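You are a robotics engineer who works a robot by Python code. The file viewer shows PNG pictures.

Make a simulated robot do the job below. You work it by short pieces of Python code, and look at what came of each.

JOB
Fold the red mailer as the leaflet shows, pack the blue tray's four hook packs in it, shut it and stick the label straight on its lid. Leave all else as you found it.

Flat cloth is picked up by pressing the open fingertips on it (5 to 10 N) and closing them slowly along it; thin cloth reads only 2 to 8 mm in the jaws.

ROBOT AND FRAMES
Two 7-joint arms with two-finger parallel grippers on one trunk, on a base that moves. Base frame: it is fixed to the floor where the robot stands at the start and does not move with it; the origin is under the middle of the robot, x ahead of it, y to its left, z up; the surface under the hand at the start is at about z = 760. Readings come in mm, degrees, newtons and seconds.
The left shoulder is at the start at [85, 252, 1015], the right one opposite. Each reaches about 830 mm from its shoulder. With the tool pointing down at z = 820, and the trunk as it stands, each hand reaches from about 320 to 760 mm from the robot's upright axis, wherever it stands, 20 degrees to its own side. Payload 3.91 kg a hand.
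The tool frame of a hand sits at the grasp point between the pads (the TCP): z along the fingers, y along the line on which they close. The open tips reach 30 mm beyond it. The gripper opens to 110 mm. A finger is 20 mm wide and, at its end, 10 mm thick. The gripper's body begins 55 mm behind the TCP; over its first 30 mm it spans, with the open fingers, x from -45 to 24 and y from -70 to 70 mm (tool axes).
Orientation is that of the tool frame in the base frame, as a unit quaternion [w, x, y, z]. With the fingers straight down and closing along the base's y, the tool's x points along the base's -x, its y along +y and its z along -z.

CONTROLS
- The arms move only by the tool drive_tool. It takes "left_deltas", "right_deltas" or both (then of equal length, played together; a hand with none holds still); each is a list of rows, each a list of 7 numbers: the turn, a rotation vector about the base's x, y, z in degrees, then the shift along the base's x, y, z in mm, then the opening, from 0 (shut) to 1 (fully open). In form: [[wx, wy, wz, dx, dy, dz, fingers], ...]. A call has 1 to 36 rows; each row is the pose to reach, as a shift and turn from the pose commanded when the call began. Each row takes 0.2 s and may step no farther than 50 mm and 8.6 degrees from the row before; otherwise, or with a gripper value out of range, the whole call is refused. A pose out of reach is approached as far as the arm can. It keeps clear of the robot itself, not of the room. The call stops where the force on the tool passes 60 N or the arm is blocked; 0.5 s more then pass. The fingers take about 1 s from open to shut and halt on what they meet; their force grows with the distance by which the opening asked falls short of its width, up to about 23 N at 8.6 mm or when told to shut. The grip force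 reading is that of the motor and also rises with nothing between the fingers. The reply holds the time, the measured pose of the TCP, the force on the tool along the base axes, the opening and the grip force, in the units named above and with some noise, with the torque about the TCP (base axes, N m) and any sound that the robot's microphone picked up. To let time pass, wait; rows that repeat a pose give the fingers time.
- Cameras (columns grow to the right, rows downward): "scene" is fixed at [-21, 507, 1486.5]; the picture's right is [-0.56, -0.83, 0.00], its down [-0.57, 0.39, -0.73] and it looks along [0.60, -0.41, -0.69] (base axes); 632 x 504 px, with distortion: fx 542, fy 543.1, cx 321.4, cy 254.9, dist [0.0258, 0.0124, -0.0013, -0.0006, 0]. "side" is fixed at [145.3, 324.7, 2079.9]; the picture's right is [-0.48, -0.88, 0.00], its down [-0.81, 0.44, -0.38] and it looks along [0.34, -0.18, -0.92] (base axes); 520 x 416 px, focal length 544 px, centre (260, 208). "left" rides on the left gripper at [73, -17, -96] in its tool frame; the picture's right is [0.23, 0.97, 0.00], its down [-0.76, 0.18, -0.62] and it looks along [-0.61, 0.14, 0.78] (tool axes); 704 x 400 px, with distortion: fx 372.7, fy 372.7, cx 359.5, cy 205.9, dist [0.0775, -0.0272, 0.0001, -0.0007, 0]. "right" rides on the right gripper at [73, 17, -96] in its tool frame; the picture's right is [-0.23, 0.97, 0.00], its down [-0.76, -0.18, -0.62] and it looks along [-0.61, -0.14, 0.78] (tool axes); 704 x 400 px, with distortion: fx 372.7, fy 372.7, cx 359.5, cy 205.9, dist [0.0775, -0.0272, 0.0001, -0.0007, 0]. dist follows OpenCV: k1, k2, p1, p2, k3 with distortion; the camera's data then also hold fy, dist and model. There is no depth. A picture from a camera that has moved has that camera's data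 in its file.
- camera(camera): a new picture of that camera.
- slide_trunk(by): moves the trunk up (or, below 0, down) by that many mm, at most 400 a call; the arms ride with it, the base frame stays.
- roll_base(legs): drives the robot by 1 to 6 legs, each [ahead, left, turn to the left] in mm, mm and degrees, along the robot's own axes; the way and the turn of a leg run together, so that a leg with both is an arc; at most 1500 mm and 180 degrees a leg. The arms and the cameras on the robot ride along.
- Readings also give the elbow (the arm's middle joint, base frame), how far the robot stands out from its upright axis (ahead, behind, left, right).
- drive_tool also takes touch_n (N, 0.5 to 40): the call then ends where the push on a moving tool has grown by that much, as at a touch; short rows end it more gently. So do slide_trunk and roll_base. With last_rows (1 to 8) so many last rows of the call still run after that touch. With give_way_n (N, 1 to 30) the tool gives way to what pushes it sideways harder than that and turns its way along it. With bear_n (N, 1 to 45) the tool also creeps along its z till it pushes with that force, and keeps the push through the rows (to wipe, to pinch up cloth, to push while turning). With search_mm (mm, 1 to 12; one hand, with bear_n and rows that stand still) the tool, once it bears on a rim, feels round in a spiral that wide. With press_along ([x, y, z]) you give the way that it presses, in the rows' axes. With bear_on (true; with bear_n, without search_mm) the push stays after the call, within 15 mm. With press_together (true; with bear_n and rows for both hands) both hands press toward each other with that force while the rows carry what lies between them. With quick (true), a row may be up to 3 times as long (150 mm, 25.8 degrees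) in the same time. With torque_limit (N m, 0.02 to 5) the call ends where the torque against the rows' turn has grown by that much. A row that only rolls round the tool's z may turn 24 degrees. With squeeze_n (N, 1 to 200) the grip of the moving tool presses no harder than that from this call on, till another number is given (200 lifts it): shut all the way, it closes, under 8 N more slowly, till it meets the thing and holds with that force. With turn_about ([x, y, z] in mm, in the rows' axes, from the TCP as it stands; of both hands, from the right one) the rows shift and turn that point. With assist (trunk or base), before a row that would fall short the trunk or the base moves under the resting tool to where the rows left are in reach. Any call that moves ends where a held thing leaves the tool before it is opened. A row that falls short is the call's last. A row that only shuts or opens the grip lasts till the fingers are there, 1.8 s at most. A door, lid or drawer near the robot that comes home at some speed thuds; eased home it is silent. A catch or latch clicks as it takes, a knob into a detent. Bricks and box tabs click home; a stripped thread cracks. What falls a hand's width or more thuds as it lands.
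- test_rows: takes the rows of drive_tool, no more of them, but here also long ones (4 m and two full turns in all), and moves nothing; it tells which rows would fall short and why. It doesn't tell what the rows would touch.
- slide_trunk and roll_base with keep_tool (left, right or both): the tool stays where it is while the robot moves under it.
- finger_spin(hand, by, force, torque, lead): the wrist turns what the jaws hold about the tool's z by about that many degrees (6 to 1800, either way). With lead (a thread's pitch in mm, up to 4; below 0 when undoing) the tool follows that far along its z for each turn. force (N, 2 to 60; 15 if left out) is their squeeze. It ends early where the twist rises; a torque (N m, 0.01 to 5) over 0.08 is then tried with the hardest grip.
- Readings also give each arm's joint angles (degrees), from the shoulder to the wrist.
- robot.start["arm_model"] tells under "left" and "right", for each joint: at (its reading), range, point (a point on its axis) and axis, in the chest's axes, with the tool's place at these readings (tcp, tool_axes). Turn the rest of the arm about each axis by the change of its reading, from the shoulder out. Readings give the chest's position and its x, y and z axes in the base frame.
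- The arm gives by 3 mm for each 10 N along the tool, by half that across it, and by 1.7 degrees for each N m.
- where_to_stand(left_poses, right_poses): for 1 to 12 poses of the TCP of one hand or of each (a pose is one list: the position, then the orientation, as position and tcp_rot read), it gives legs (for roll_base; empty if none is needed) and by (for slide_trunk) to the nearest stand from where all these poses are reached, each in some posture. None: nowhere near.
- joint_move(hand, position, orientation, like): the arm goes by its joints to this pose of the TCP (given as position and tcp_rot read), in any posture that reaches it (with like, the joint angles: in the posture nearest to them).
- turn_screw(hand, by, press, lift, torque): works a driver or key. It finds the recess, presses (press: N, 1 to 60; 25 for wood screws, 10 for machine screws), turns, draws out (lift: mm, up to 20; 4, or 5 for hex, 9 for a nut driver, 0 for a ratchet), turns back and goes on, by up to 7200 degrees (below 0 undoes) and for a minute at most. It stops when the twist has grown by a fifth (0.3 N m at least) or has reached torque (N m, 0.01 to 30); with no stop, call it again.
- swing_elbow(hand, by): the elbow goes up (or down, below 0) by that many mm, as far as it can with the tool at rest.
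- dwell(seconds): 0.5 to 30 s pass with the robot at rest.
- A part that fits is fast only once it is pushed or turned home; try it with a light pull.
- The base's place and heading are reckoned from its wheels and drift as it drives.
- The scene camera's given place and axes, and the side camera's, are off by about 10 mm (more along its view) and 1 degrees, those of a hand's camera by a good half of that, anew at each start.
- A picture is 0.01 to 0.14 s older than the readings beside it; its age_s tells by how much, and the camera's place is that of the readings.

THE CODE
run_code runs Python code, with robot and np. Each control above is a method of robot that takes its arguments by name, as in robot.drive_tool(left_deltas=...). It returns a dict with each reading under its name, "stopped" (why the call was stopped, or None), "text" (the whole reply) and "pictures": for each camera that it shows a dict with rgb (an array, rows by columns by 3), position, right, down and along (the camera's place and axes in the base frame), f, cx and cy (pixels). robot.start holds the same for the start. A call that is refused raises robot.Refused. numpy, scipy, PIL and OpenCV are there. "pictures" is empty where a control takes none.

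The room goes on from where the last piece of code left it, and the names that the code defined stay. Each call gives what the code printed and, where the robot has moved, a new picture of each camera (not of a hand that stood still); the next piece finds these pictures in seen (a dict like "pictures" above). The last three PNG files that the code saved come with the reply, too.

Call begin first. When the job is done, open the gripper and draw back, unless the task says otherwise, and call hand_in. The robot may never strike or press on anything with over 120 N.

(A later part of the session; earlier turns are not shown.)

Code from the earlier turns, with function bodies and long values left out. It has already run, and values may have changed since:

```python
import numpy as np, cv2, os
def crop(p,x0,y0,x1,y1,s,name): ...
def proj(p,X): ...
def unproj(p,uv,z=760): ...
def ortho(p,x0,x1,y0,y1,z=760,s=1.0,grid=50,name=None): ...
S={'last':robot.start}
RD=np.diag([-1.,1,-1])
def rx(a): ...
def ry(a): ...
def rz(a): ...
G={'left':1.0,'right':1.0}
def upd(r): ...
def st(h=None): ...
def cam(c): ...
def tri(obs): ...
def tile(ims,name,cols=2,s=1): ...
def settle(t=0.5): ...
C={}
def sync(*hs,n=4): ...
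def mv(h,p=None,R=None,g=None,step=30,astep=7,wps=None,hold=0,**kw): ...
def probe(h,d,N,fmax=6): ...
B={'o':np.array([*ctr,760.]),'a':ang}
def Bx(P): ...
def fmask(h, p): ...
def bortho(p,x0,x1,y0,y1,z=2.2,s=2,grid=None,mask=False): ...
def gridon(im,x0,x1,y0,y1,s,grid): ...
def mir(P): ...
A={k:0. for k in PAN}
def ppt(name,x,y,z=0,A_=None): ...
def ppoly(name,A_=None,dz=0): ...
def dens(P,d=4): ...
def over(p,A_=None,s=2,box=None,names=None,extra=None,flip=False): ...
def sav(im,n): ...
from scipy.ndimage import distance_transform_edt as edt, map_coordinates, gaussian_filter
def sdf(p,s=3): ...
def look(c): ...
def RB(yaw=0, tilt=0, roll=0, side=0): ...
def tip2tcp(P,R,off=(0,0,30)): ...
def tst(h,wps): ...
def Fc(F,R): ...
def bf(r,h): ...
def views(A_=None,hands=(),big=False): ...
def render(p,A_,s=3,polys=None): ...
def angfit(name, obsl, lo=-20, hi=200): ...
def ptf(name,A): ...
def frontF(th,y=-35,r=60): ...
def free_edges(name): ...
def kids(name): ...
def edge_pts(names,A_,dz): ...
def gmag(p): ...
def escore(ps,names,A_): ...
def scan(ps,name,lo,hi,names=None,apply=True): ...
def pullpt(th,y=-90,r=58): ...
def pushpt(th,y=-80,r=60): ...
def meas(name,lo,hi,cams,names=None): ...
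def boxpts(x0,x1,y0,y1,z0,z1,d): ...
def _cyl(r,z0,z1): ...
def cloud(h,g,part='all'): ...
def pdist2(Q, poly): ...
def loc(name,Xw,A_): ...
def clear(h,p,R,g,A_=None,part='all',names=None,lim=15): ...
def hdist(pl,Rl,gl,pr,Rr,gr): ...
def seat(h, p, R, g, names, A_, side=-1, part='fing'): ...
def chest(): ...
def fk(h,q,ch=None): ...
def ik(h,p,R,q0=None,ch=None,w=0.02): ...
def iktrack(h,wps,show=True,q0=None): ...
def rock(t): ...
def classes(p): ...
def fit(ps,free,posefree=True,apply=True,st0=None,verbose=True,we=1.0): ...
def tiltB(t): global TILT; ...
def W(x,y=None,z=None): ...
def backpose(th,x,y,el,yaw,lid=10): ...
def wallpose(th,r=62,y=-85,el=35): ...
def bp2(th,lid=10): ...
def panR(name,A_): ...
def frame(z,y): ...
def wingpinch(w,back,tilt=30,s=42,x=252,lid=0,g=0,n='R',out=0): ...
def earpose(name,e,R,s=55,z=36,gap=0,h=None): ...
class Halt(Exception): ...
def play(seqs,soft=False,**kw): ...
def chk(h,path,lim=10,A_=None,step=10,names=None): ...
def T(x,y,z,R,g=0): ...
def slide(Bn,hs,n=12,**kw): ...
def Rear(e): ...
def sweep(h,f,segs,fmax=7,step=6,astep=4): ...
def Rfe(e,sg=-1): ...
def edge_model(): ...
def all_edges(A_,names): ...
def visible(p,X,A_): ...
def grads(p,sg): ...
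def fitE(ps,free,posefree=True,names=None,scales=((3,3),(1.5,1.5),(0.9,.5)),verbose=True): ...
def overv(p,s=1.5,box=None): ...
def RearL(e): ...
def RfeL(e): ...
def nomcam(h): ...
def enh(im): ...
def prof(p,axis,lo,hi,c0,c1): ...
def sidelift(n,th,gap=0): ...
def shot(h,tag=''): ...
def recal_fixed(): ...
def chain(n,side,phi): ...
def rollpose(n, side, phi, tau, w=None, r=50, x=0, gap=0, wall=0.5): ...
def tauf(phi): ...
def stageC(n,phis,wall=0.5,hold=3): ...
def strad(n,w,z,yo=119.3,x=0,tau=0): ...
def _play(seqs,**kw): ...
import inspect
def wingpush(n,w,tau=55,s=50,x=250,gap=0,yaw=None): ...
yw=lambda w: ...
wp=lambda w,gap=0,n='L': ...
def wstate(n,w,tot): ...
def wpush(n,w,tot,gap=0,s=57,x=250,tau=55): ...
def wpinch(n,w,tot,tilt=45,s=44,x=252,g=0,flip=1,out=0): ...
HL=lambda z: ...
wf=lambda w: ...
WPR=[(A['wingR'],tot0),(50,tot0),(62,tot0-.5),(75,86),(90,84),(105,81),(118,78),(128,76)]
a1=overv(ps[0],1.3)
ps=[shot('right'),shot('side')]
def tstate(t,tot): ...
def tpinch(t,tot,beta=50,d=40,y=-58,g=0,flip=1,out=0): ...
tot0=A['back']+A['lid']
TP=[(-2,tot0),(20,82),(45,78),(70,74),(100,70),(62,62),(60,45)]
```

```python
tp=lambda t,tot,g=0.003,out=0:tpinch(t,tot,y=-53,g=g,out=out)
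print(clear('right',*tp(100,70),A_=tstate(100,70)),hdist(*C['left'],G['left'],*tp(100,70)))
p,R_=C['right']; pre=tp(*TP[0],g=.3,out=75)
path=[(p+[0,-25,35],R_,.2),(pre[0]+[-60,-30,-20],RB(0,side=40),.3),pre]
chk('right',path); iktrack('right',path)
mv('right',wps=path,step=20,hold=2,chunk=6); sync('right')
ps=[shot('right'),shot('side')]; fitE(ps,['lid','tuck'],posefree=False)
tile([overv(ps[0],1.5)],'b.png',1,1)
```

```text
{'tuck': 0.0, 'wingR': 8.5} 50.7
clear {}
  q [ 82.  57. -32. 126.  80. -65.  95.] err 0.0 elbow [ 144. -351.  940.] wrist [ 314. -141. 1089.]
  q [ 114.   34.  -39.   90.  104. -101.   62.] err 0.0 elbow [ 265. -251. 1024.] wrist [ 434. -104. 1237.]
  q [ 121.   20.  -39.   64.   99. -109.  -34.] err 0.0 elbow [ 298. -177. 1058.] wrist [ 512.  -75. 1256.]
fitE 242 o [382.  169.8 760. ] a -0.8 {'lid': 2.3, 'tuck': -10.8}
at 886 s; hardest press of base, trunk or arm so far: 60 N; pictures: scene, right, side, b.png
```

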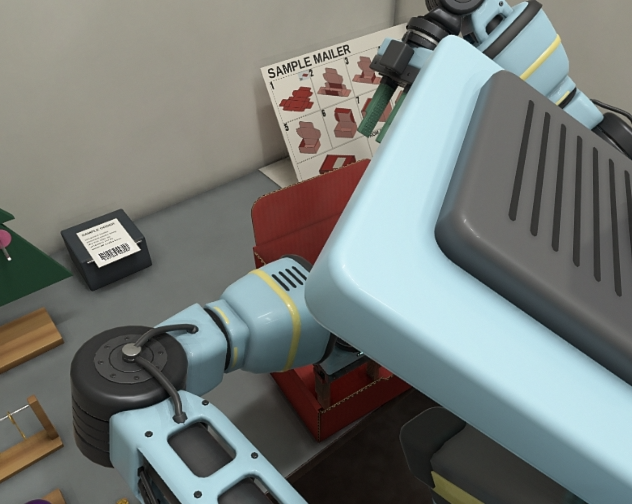

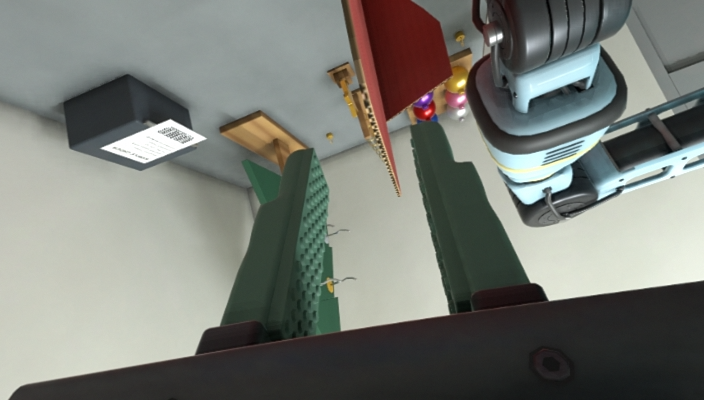

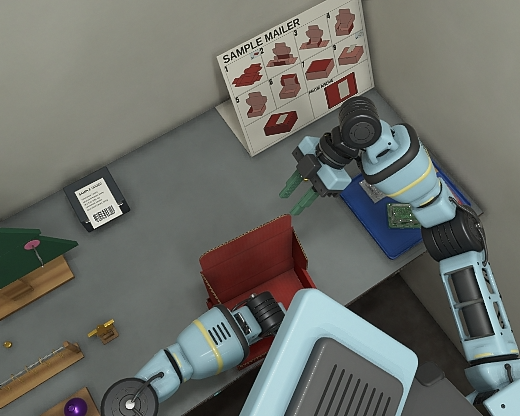

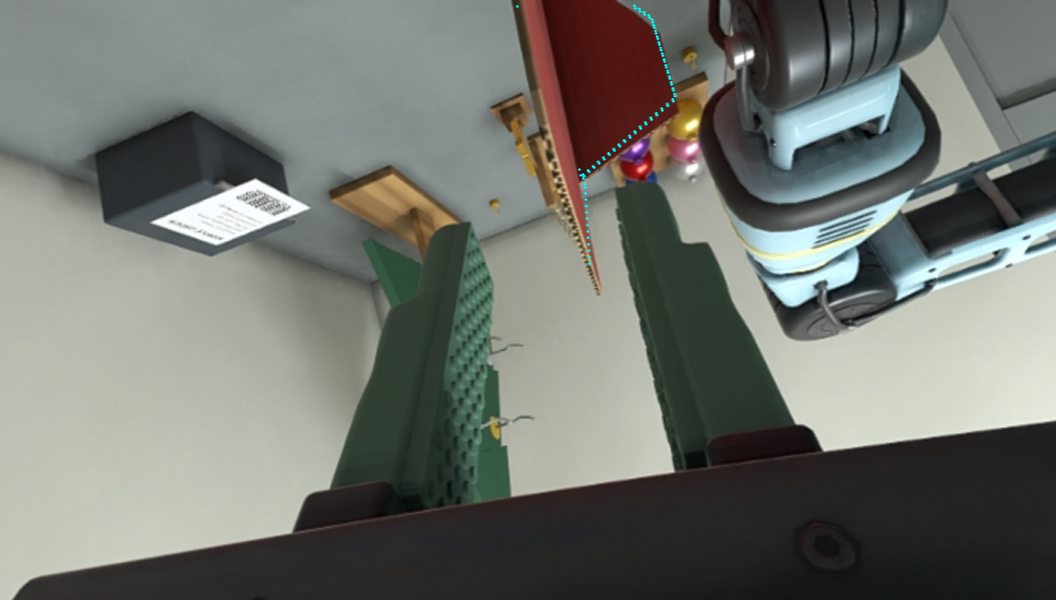

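```python
A.update(lid=0.3,tuck=-2)
r=mv('right',*tp(*TP[0],g=.3),step=15,hold=2); print(bf(r,'right'))
r=mv('right',*tp(*TP[0]),hold=7); print(bf(r,'right'),r['right_width'],r['right_finger_force'])
tt=lambda t:tp(t,np.interp(t,[-2,20,45,70,100],[tot0,82,78,74,70]))
sweep('right',tt,([10,20,32,45],[57,70]),step=8,astep=4,fmax=10)
print(S['last']['right_width'],S['last']['right_finger_force'],S['last']['right_wrist_torque'])
```

```text
[ 0.4  0.4 -1. ]
[-0.5 -0.3 -0.1] 2.4 22.7
45 F [-1.6  0.7  4.6] other [ 0.2  1.3 19.7] Tz 0.03 out 496.0
70 F [-1.3  0.4  3.5] other [ 0.1  2.  18.5] Tz 0.04 out 521.0
2.5 22.4 [-0.16, 0.07, -0.34]
at 896 s; hardest press of base, trunk or arm so far: 60 N; pictures: scene, right, side
```

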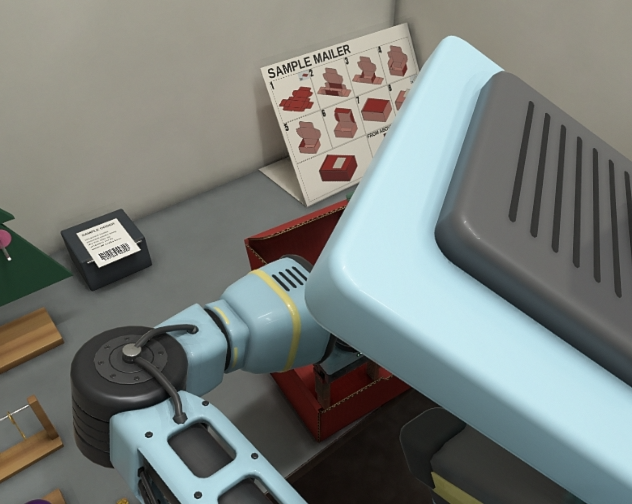

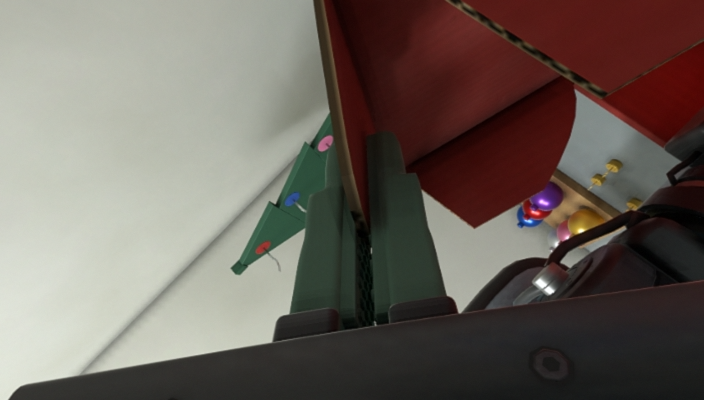

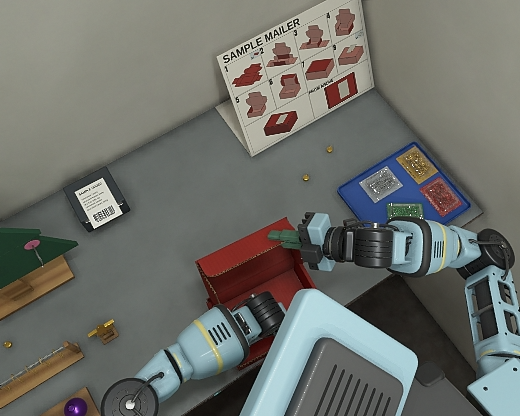

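```python
sweep('right',tt,([85,100],),step=8,astep=4,fmax=10)
A.update(tstate(100,70)); ps=[shot('right'),shot('side'),shot('scene')]; fitE(ps,['back','lid','tuck'],posefree=False)
a1=overv(ps[0],1.3)
A.update(back=84.0)
sweep('right',lambda a:tp(*a),([(85,69),(70,67),(60,64)],[(58,55)],[(58,46)]),step=8,astep=4,fmax=10)
A.update(tstate(58,46)); ps=[shot('right'),shot('side'),shot('scene')]; fitE(ps,['back','lid','tuck'],posefree=False)
tile([a1,overv(ps[2],2,(200,140,460,460))],'b.png',2,1)
```

```text
100 F [-1.   0.9  2.7] other [-0.3  1.8 19. ] Tz 0.03 out 531.0
fitE 339 o [382.  169.8 760. ] a -0.8 {'back': 86.2, 'lid': -17.3, 'tuck': 100.2}
(60, 64) F [0.8 1.1 3.7] other [-0.1  1.8 19.8] Tz 0.01 out 492.0
(58, 55) F [-2.4 -0.6  0.8] other [-0.6  2.4 19.1] Tz 0.06 out 465.0
(58, 46) F [-2.4  1.3 -0.3] other [-0.1  0.7 18.9] Tz 0.06 out 435.0
fitE 423 o [382.  169.8 760. ] a -0.8 {'back': 84.8, 'lid': -38.0, 'tuck': 54.1}
at 906 s; hardest press of base, trunk or arm so far: 60 N; pictures: scene, right, side, b.png
```

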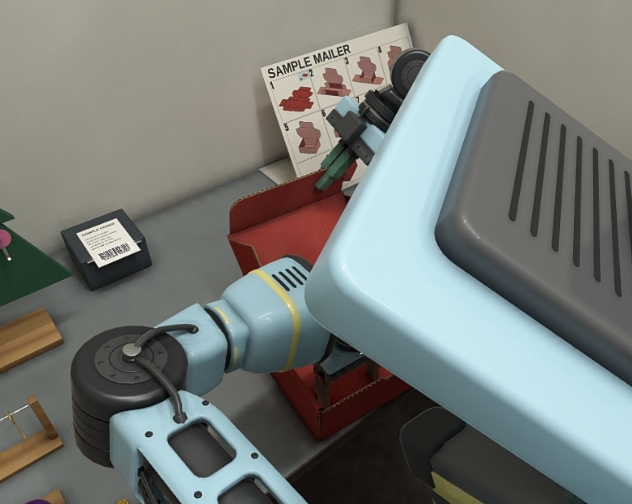

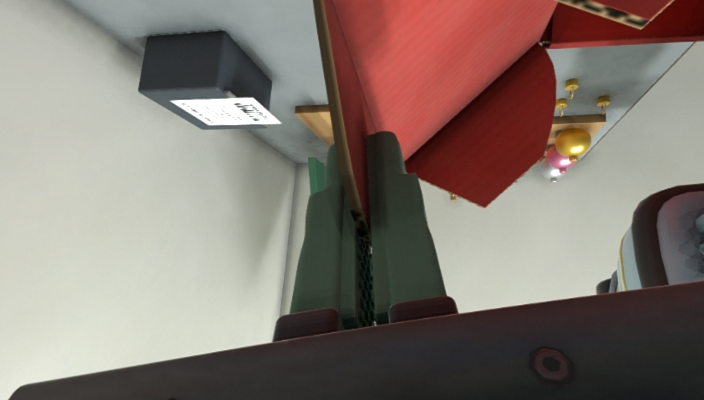

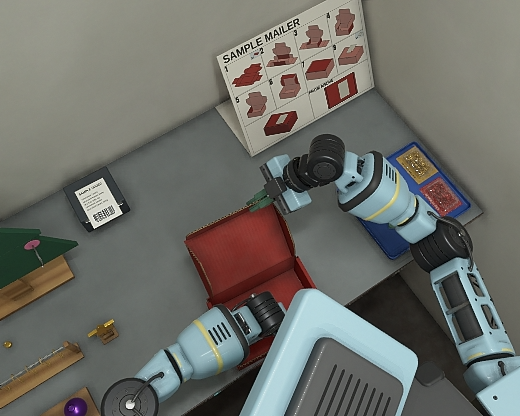

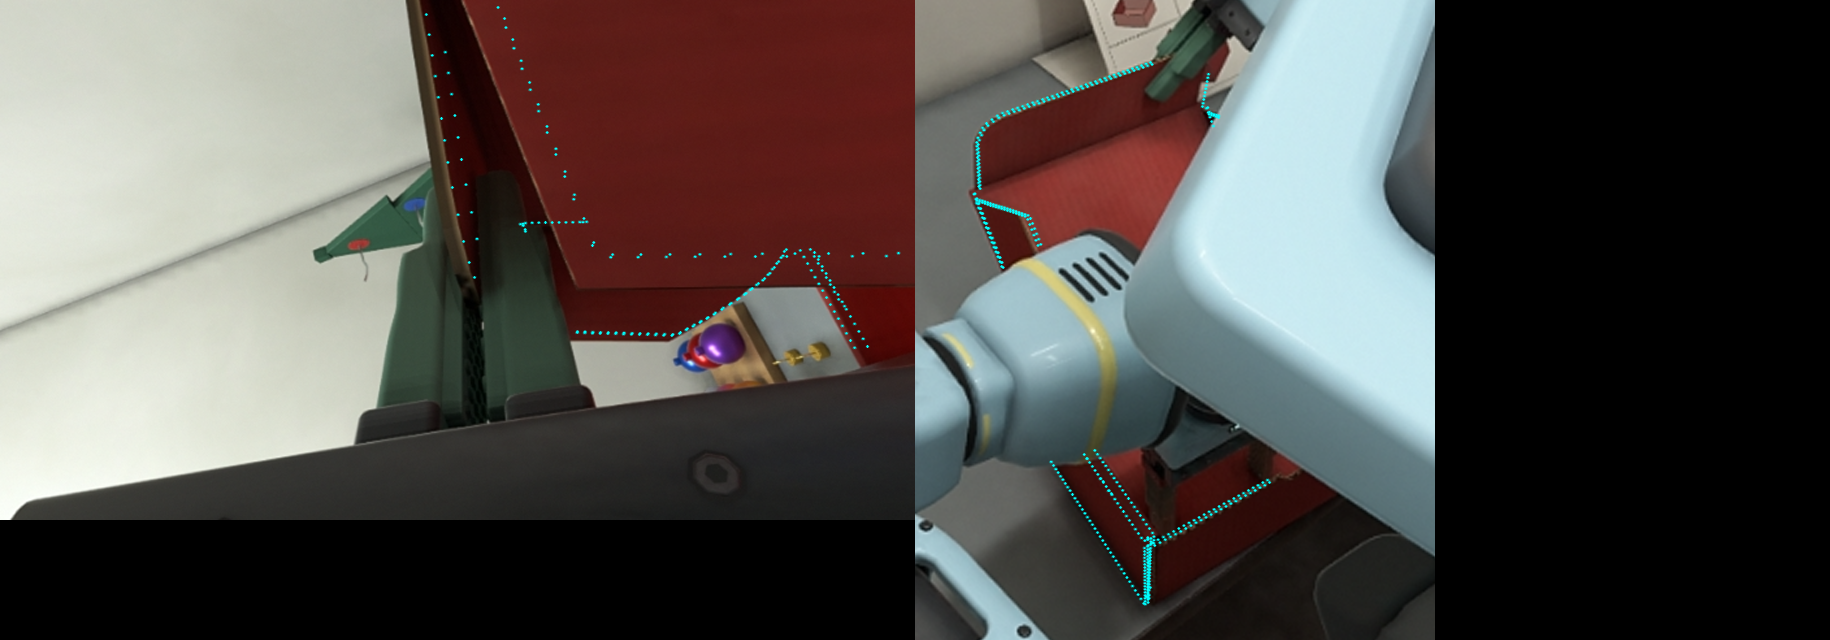

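```python
A.update(back=84.0)
sweep('right',lambda a:tp(*a),([(58,55)],[(58,65)]),step=8,astep=4,fmax=10)
r=mv('right',*tp(58,65,g=.4),hold=5); 
r=mv('right',*tp(58,65,g=.4,out=80),step=12,hold=3); sync('right')
A.update(tstate(58,67)); ps=[shot('right'),shot('side'),shot('scene')]; fitE(ps,['back','lid','tuck'],posefree=False)
tile([overv(ps[0],1.3),overv(ps[2],2,(200,140,460,460))],'b.png',2,1)
```

```text
(58, 55) F [0.1 0.5 1.7] other [-0.8  1.5 20. ] Tz 0.06 out 467.0
(58, 65) F [0.8 0.2 1.4] other [ 0.7  1.2 19.1] Tz 0.01 out 492.0
fitE 446 o [382.  169.8 760. ] a -0.8 {'back': 84.8, 'lid': -19.4, 'tuck': 58.7}
at 916 s; hardest press of base, trunk or arm so far: 60 N; pictures: scene, right, side, b.png
```

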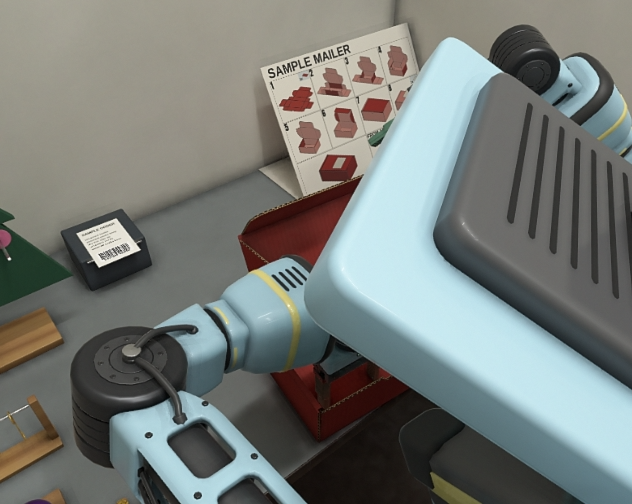

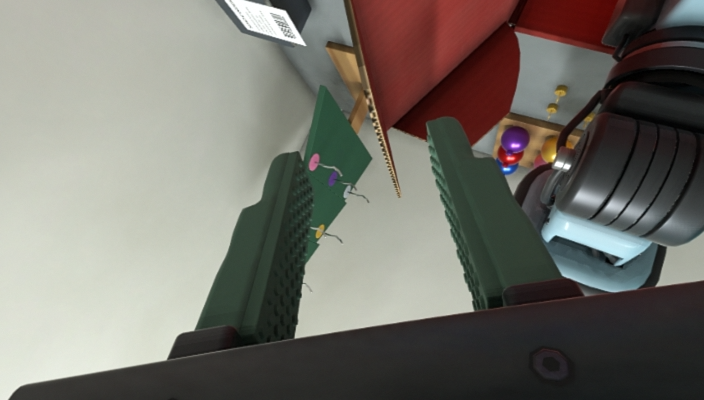

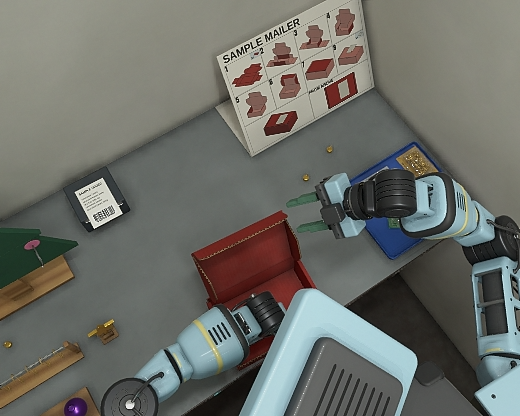

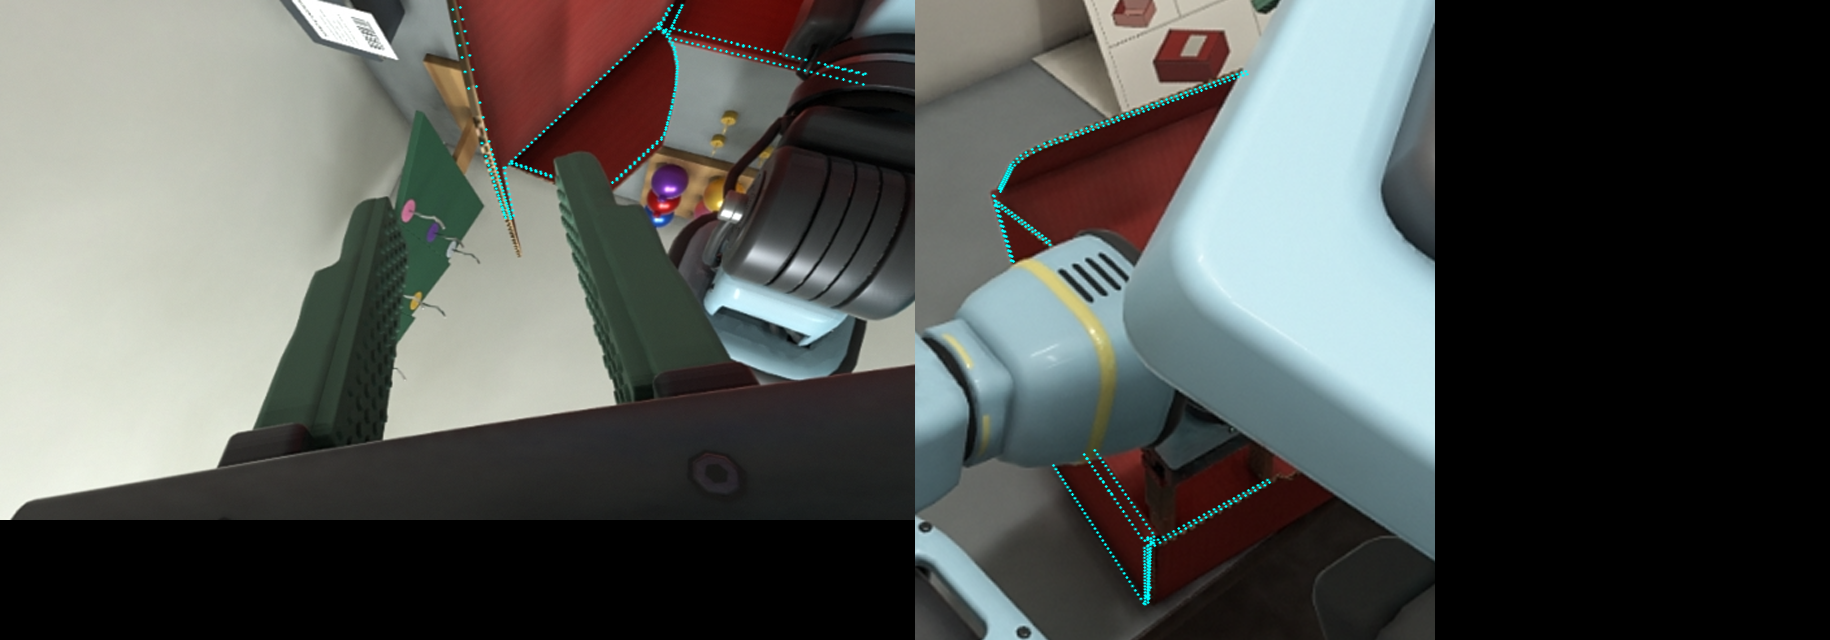

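```python
p,R_=C['left']; mv('left',p+[0,0,14],R_,G['left'],step=4,hold=1); sync('left')
path=[T(-35,30,110,RB(0),.6),T(-50,60,150,RB(0),.6),T(-60,230,170,RB(0,side=-15),.6)]; chk('left',path); mv('left',wps=path,step=25,hold=1); sync('left')
Rl=rx(-12)@RD
path=[(np.array([420,-150,1020.]),rx(10)@RD,1),(np.array([400,-270,930.]),Rl,1)]
chk('right',path); iktrack('right',path)
mv('right',wps=path,step=25,hold=3,chunk=5); sync('right'); st('right'); print(S['last']['stands out'])
pk1=shot('right'); sav(pk1['rgb'],'a.png',2) if False else None
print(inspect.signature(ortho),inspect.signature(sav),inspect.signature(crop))
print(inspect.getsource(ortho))
```

```text
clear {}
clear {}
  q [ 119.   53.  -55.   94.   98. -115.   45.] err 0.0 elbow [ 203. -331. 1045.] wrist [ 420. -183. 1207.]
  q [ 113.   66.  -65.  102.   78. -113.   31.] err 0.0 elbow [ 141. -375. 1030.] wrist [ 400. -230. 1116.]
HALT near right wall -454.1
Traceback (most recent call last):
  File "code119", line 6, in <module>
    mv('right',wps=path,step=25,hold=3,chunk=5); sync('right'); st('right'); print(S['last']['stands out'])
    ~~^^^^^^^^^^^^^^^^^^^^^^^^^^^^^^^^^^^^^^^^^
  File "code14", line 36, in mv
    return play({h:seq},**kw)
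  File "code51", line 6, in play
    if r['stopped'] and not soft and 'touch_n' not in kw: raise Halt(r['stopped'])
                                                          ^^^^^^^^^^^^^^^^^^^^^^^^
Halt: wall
at 932 s; hardest press of base, trunk or arm so far: 60 N; pictures: scene, right, left, side
```

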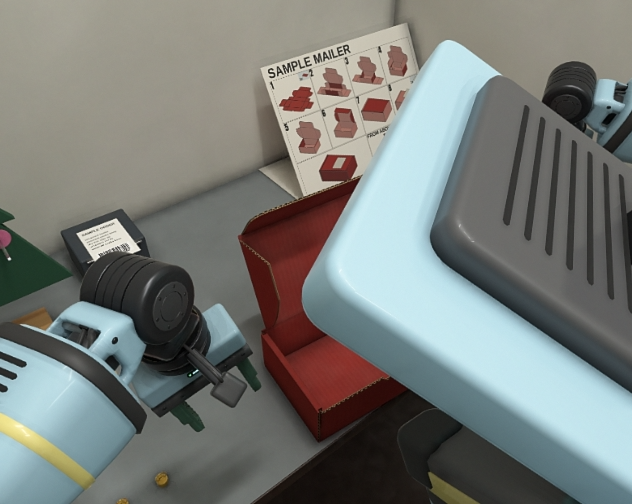

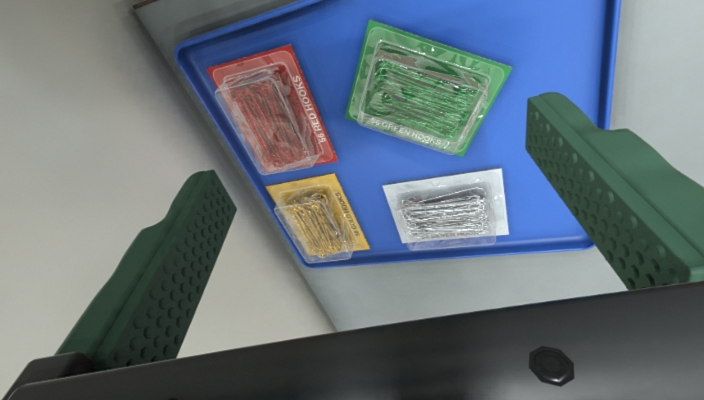

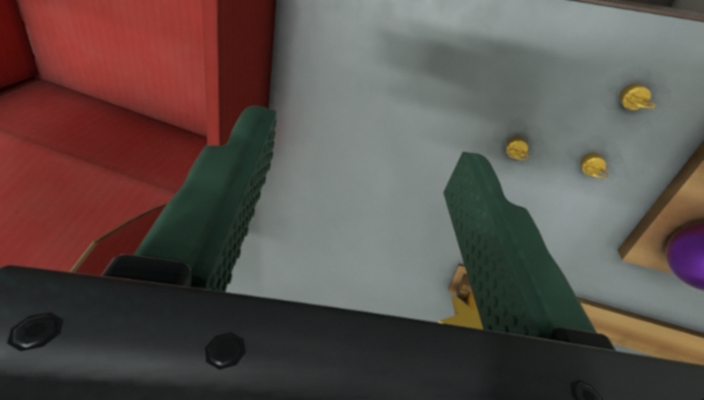

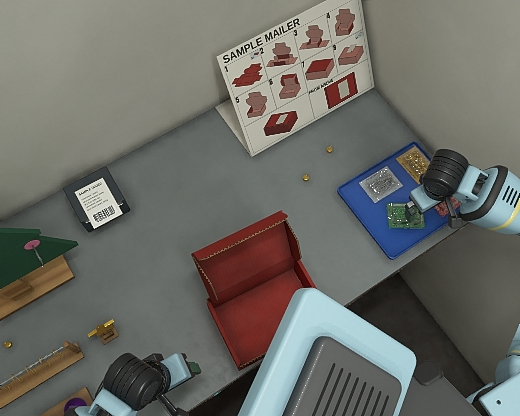

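```python
settle(0.5); st('right'); pk1=shot('right')
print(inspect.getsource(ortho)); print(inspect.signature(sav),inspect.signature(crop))
r=upd(robot.swing_elbow(hand='right',by=-70)); print(r['right_elbow'],r['stands out'],r['stopped']); sync('right')
path=[(np.array([490,-290,900.]),rx(-10)@ry(-6)@RD,1)]
iktrack('right',path)
mv('right',wps=path,step=20,hold=3,chunk=3); sync('right'); st('right'); print(S['last']['stands out'])
pk2=shot('right')
from PIL import Image
for i,p in enumerate((pk1,pk2)): Image.fromarray(p['rgb']).resize((704*2,800),Image.BICUBIC).save(f'p{i}.png')
```

```text
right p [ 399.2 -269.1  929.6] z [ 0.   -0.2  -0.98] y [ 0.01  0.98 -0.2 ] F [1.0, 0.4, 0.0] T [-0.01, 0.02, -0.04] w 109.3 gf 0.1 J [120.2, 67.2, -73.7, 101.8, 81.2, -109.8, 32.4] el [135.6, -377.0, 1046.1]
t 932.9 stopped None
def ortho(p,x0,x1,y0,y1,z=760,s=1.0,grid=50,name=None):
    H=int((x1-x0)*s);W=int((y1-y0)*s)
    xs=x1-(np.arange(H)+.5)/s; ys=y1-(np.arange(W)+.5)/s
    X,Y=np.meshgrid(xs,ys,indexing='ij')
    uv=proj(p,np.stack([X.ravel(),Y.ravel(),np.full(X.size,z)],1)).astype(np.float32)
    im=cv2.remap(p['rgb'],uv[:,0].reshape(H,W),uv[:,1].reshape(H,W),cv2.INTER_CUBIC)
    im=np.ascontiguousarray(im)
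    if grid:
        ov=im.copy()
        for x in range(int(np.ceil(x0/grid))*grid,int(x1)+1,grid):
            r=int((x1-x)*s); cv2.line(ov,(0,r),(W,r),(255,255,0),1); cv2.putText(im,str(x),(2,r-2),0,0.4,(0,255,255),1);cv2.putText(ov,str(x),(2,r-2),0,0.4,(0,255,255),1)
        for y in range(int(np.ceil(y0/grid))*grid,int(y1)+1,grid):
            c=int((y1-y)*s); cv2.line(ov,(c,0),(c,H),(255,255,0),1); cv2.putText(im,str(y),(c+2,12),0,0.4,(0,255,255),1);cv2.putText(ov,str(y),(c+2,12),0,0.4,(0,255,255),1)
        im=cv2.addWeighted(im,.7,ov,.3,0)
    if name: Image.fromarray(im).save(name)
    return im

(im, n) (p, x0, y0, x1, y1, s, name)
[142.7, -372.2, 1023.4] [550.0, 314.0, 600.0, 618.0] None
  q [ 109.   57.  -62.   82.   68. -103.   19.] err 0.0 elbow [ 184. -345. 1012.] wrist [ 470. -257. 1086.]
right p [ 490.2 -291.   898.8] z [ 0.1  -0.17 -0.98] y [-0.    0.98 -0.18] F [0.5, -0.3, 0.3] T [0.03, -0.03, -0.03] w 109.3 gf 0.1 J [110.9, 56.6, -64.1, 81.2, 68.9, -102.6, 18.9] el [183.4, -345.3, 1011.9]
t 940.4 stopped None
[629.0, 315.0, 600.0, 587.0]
at 940 s; hardest press of base, trunk or arm so far: 60 N; pictures: scene, right, side, p0.png, p1.png
```

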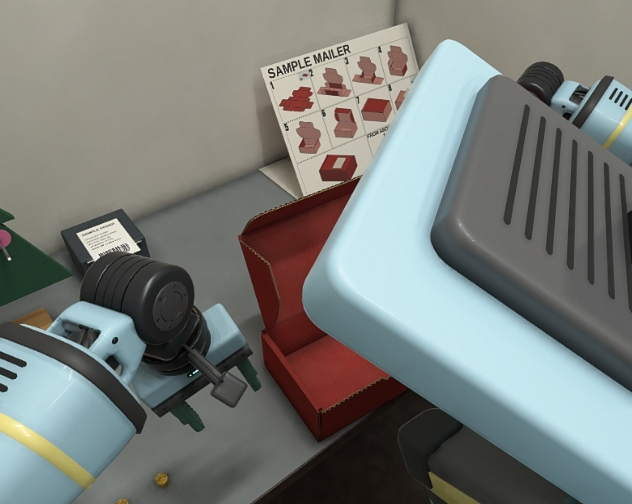

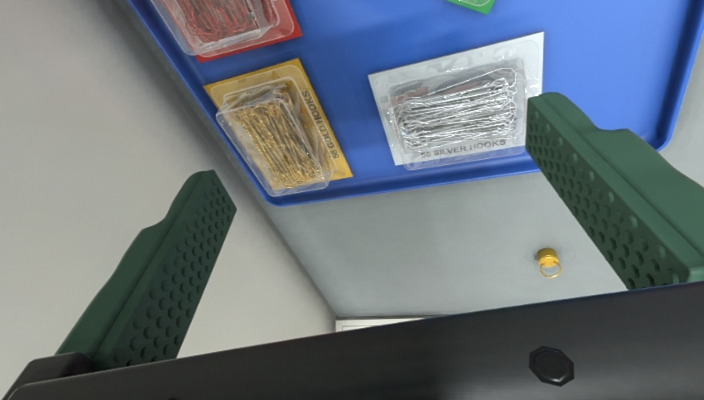

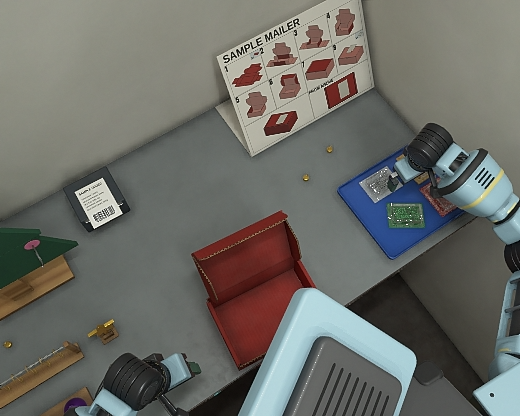

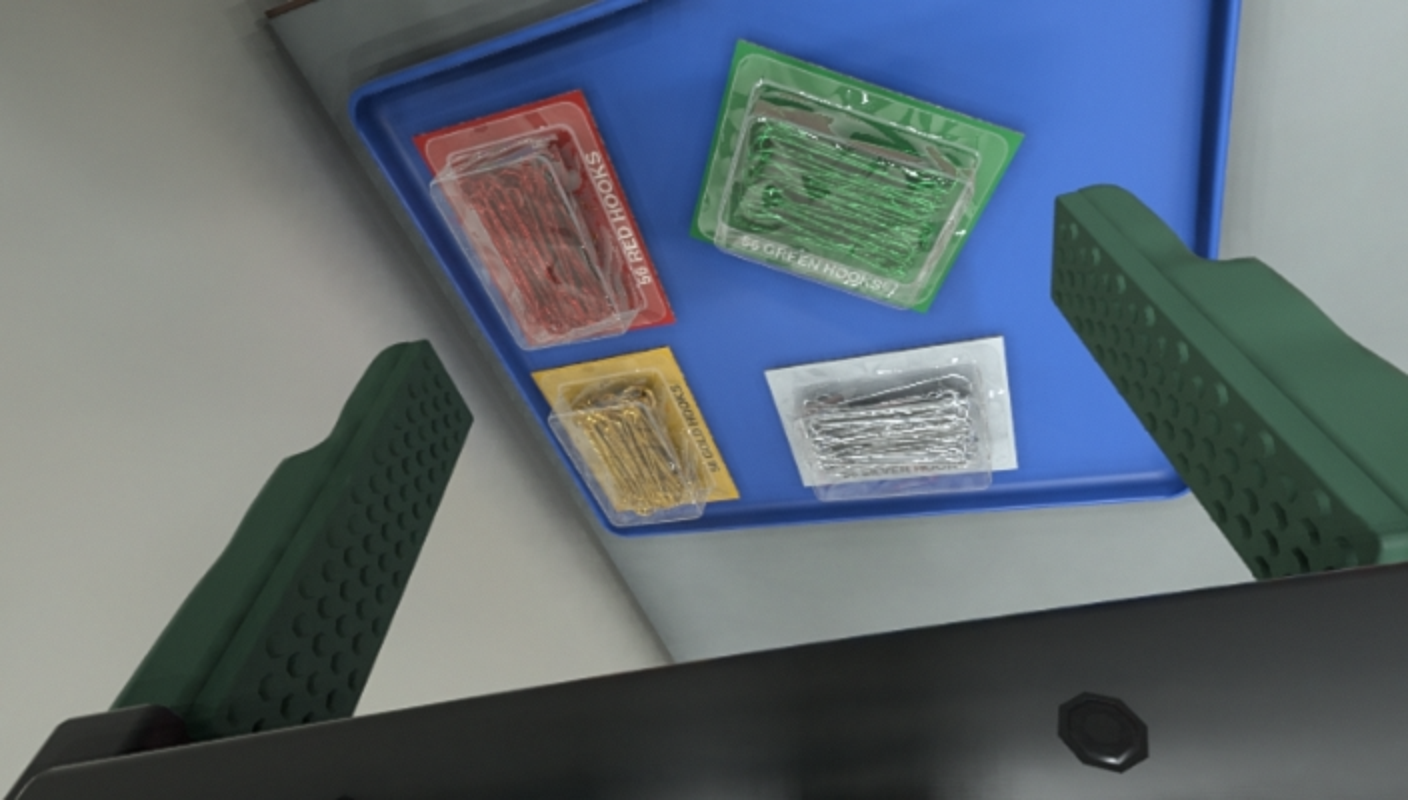

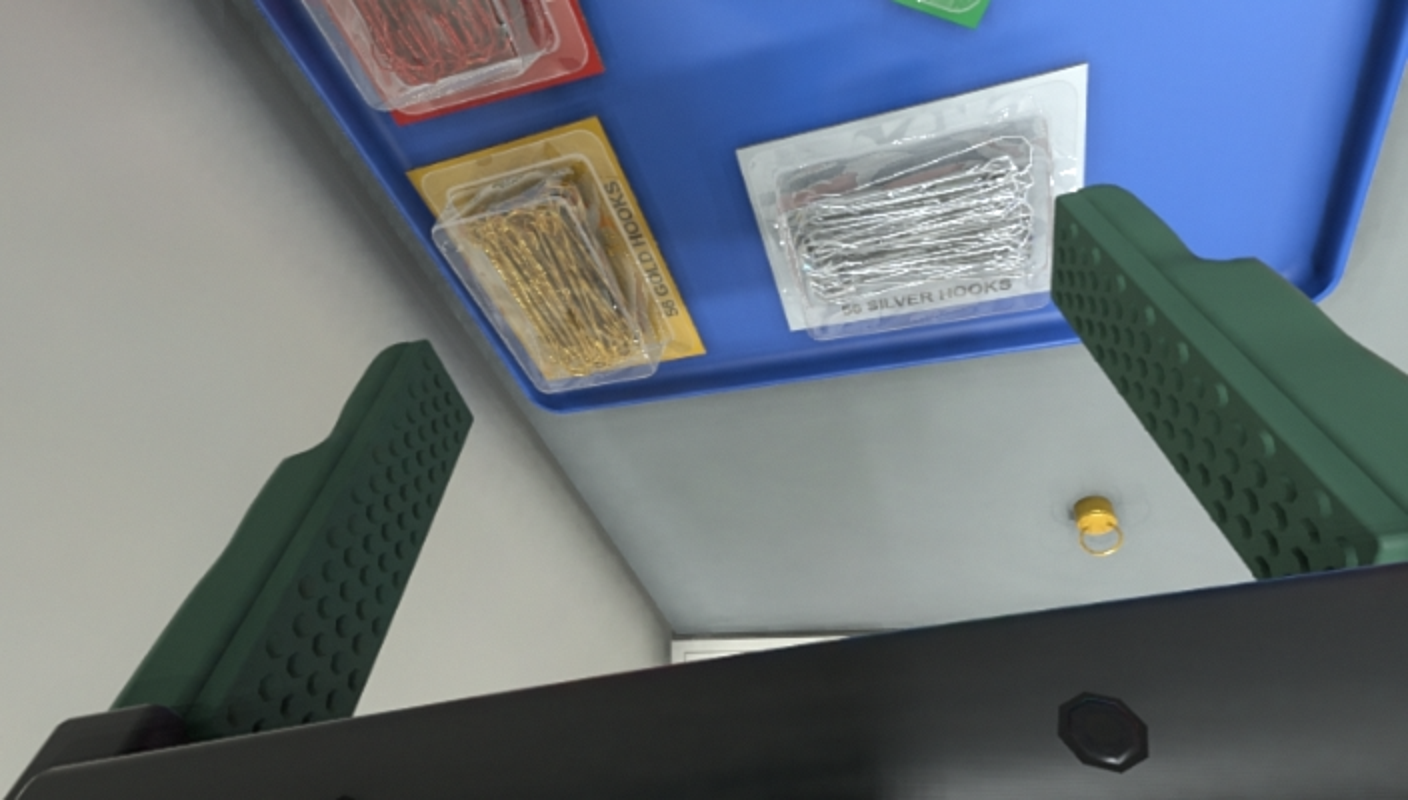

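```python
h=lambda u,v:((u+.5)/2-.5,(v+.5)/2-.5)
pairs={'sil1':((765,370),(736,150)),'sil2':((1003,336),(1088,63)),'sil4':((805,487),(790,331)),
'gold1':((531,372),(406,171)),'gold2':((668,346),(597,116)),'gold3':((739,498),(706,353)),'red3':((676,323),(605,72)),'gr':((927,313),(976,29)),
'goldtopA':((548,418),(432,232)),'goldtopB':((617,526),(543,392)),'goldtopC':((703,515),(657,371)),'siltop':((818,500),(813,338)),'redtop':((530,349),(385,110))}
for k,(a,b) in pairs.items(): print(k,tri([(pk1,h(*a)),(pk2,h(*b))]))
for uv in ((272,22),(600,545),(675,660)): print('wall',unproj(pk1,h(*uv),760).round(0))
for uv in ((560,465),(672,632)): print('wall',unproj(pk2,h(*uv),760).round(0))
tile([ortho(pk1,370,620,-460,-190,z=765,s=3,grid=20),ortho(pk2,370,620,-460,-190,z=765,s=3,grid=20)],'a.png',2,1)
```

```text
sil1 (array([ 515.7, -313.1,  758.2]), [array([-1.1, -0.1]), array([1.5, 0.1])])
sil2 (array([ 508.1, -217.2,  759.4]), [array([-0.5, -0.3]), array([0.8, 0.4])])
sil4 (array([ 588.9, -308.2,  757.3]), [array([-1. , -0.3]), array([1.4, 0.3])])
gold1 (array([ 503.8, -420.6,  762.2]), [array([-1.1,  0.5]), array([ 1.6, -0.7])])
gold2 (array([ 497.7, -352.1,  760. ]), [array([-1. ,  0.1]), array([ 1.5, -0.2])])
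gold3 (array([ 596.2, -343.3,  756.7]), [array([-0.7, -0. ]), array([ 0.9, -0. ])])
red3 (array([ 485.4, -344.4,  761.9]), [array([-1.1,  0.1]), array([ 1.7, -0.2])])
gr (array([ 494.3, -244.5,  758.9]), [array([-1. , -0.4]), array([1.5, 0.4])])
goldtopA (array([ 515.7, -409.1,  781.8]), [array([-1.1,  0.6]), array([ 1.6, -0.8])])
goldtopB (array([ 580.9, -396.6,  788.3]), [array([-1.2,  0.6]), array([ 1.6, -0.9])])
goldtopC (array([ 582.8, -354.5,  780.2]), [array([-1.1,  0.1]), array([ 1.5, -0.3])])
siltop (array([ 574.2, -296.9,  780.2]), [array([-0.5, -0.2]), array([0.7, 0.2])])
redtop (array([ 477.1, -400.1,  784.3]), [array([-1.4,  0.6]), array([ 2.2, -0.9])])
wall [[ 352. -451.  760.]]
wall [[ 627. -431.  760.]]
wall [[ 741. -419.  760.]]
wall [[ 654. -430.  760.]]
wall [[ 811. -419.  760.]]
at 940 s; hardest press of base, trunk or arm so far: 60 N; pictures: a.png
```

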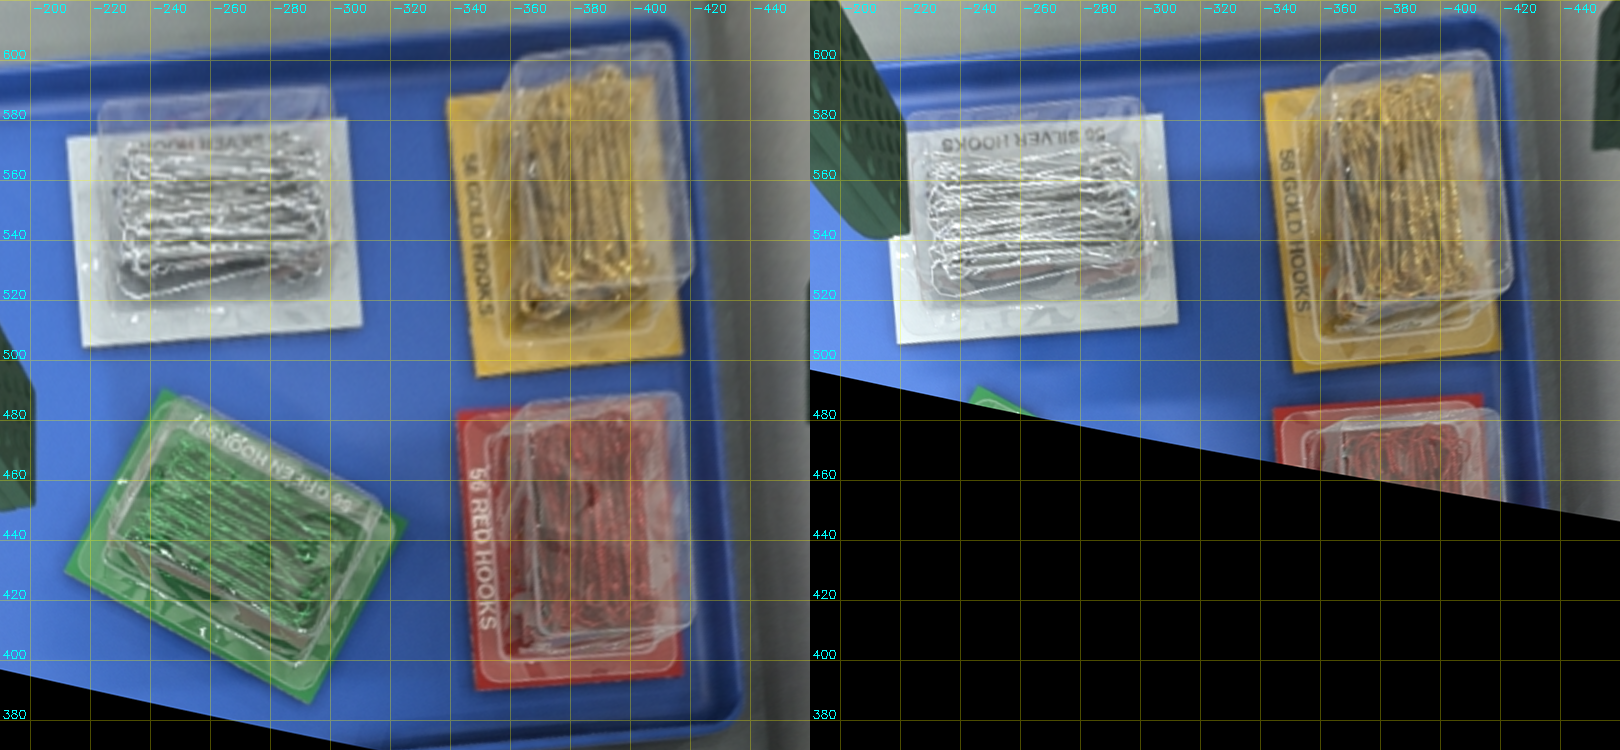

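```python
print([ (j['range']) for j in robot.start['arm_model']['right']['joints']] if 'joints' in robot.start['arm_model']['right'] else robot.start['arm_model']['right'].keys())
from scipy.optimize import minimize
def rectpts(c,th,L,Wd,z,n=24,e=0.04):
    u=np.array([np.cos(np.radians(th)),np.sin(np.radians(th)),0]); v=np.array([-u[1],u[0],0]); c=np.array([c[0],c[1],z]); t=np.linspace(-.5+e,.5-e,n)[:,None]
    X=np.r_[c+t*L*u+Wd/2*v,c+t*L*u-Wd/2*v,c+t*Wd*v+L/2*u,c+t*Wd*v-L/2*u]; D=np.r_[[u]*(2*n),[v]*(2*n)]
    return X,D
def escore(p,X,D,s_):
    uv=proj(p,X); t=proj(p,X+D)-uv; t/=np.linalg.norm(t,axis=1)[:,None]+1e-9; e=0
    for gx,gy in grads(p,s_):
        co=[uv[:,1],uv[:,0]]; e=e+(map_coordinates(gx,co,order=1)*t[:,1]-map_coordinates(gy,co,order=1)*t[:,0])**2
    e=np.sqrt(e); return (e/(e+.25)).sum()
def fitrect(ps,c,th,L=94,Wd=69,z=763,scales=(5,3,1.5,0.9),size=False):
    x=np.array([c[0],c[1],th,L,Wd],float); n=5 if size else 3
    for s_ in scales:
        f=lambda y:-sum(escore(p,*rectpts(y[:2],y[2],*(y[3:5] if size else (L,Wd)),z),s_) for p in ps)
        r=minimize(f,x[:n],method='Nelder-Mead',options=dict(initial_simplex=x[:n]+np.r_[np.zeros((1,n)),np.eye(n)*s_*.7],xatol=.05,fatol=.01)); x[:n]=r.x
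    return x.round(1),round(-r.fun)
PK={'green':(437.5,-268.5,62),'silver':(542.5,-261.5,94),'red':(439,-380,3),'gold':(546,-380,6)}
for k,v in PK.items():
    x,f=fitrect([pk1]+([pk2] if k in('silver','gold') else []),v[:2],v[2],size=True,scales=(2,1.2,.9)); print(k,x,f); PK[k]=tuple(x[:3])
r=upd(robot.roll_base(legs=[[60,60,0]])); sync('left'); sync('right'); print(r['robot x, y, heading'],r['stopped'],r['stands out'])
```

```text
dict_keys(['at', 'range', 'point', 'axis', 'slides', 'tcp', 'tool_axes'])
green [ 440.6 -270.    61.4   91.1   70.1] 36
silver [ 544.7 -262.6   94.4   95.3   71. ] 81
red [ 440.2 -381.1    4.3   95.8   71. ] 49
gold [ 547.1 -380.8    6.3   95.4   71. ] 79
[-44.6, 230.0, 0.5] None [630.0, 315.0, 600.0, 587.0]
at 946 s; hardest press of base, trunk or arm so far: 60 N; pictures: scene, right, left, side
```

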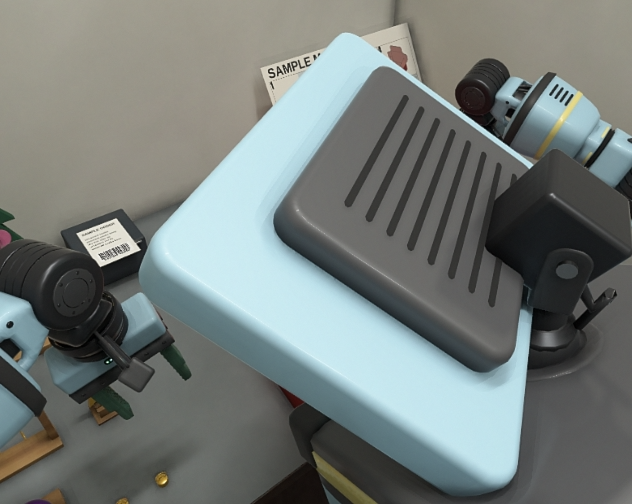

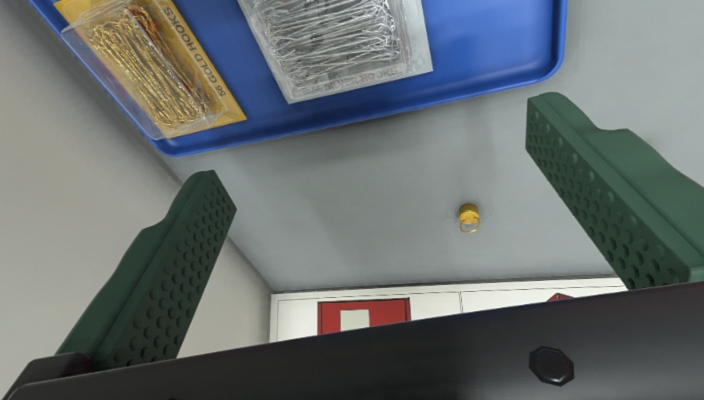

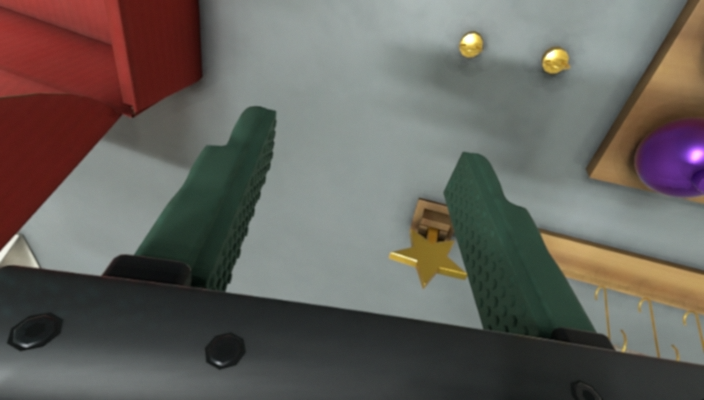

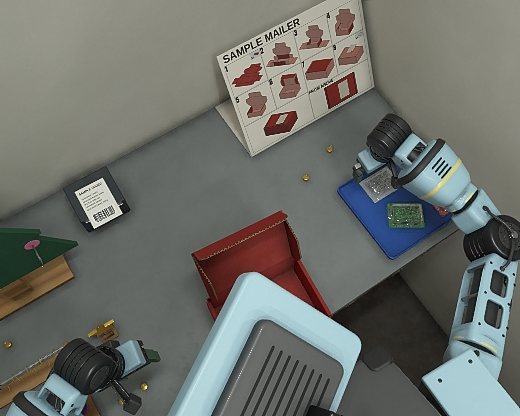

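```python
print(robot.start['arm_model']['right']['range'])
pl=shot('left'); fitE([pl],['lid','wingL']); a0=overv(pl,1.2)
def Rpk(psi,lean=0): return rz(psi)@ry(lean)@RD   # lean<0: wrist goes to the camera side
def grasp(k,psi,lean=0,z=768,g=.78):
    R=Rpk(psi,lean); c=PK[k]; return tip2tcp(np.array([c[0],c[1],z]),R),R,g
q=grasp('silver',4.4,z=850); q=(q[0]-[10,0,0],q[1],q[2])
iktrack('right',[q]); mv('right',*q,step=20,hold=3,chunk=6); sync('right')
p=shot('right'); x,f=fitrect([p],PK['silver'][:2],PK['silver'][2],95,70.5); print(x,f); PK['silver']=tuple(x[:3])
def drawrect(p,xs,z=763,s=1.3,L=95,Wd=70.5):
    im=cv2.resize(p['rgb'],None,fx=s,fy=s,interpolation=cv2.INTER_CUBIC)
    for x in xs:
        for u in proj(p,rectpts(x[:2],x[2],L,Wd,z)[0]): cv2.circle(im,(int((u[0]+.5)*s),int((u[1]+.5)*s)),1,(255,0,255),-1)
    return im
tile([a0,drawrect(p,PK.values())],'a.png',2,1)
for yaw in (90,-90):
  for y in (-38,38):
    for lean in (0,-10):
      R=Rpk(B['a']+yaw,lean); qq=T(1,y,8,R,.78); print(yaw,y,lean,clear('right',*qq))
iktrack('right',[(np.array([420,-100,950.]),Rpk(45),0),T(1,38,130,Rpk(90)),T(1,38,8,Rpk(90))])
iktrack('right',[(np.array([420,-100,950.]),Rpk(-45),0),T(1,38,130,Rpk(-90)),T(1,38,8,Rpk(-90))])
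```

```text
[[-66.0, 170.0], [-23.0, 147.0], [-147.0, 147.0], [2.0, 144.0], [-164.0, 164.0], [-115.0, 115.0], [-172.0, 172.0]]
fitE 119 o [382.8 169.8 760. ] a -0.8 {'lid': -19.4, 'wingL': 101.2}
  q [ 109.   59.  -62.   72.   78. -103.    7.] err 0.0 elbow [ 233. -291. 1009.] wrist [ 535. -263. 1070.]
[ 545.3 -262.6   94.5   95.    70.5] 46
90 -38 0 {'base': 5.6, 'table': 8.0}
90 -38 -10 {'base': 3.9, 'front': 14.7, 'wingR': 7.5, 'table': 6.3}
90 38 0 {'base': 5.6, 'wingL': 13.1, 'table': 8.0}
90 38 -10 {'base': 3.9, 'front': 14.7, 'table': 6.3}
-90 -38 0 {'base': 5.6, 'table': 8.0}
-90 -38 -10 {'base': 3.9, 'front': 14.7, 'table': 6.3}
-90 38 0 {'base': 5.6, 'wingL': 10.5, 'table': 8.0}
-90 38 -10 {'base': 3.9, 'front': 14.7, 'wingL': 4.9, 'table': 6.3}
  q [ 111.   62.  -58.  114.   94. -112.    6.] err 0.0 elbow [ 219. -303. 1023.] wrist [ 420. -100. 1140.]
  q [ 115.   16.  -70.  109.   88. -110.    2.] err 0.0 elbow [ 365.  -83. 1008.] wrist [ 384.  208. 1110.]
  q [ 104.   18.  -80.  109.   74. -100.   -1.] err 0.0 elbow [348. -96. 944.] wrist [384. 208. 988.]
  q [ 111.   62.  -57.  114.   93. -113.   96.] err 0.0 elbow [ 220. -302. 1021.] wrist [ 420. -100. 1140.]
  q [ 157.   14. -115.  109.  119.  -67.  172.] err 0.1 elbow [ 318.  -73. 1219.] wrist [ 384.  208. 1110.]
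  q [ 156.    0. -136.  109.  119.  -42.  172.] err 0.0 elbow [ 328.   -1. 1209.] wrist [384. 208. 988.]
at 949 s; hardest press of base, trunk or arm so far: 60 N; pictures: scene, right, side, a.png
```

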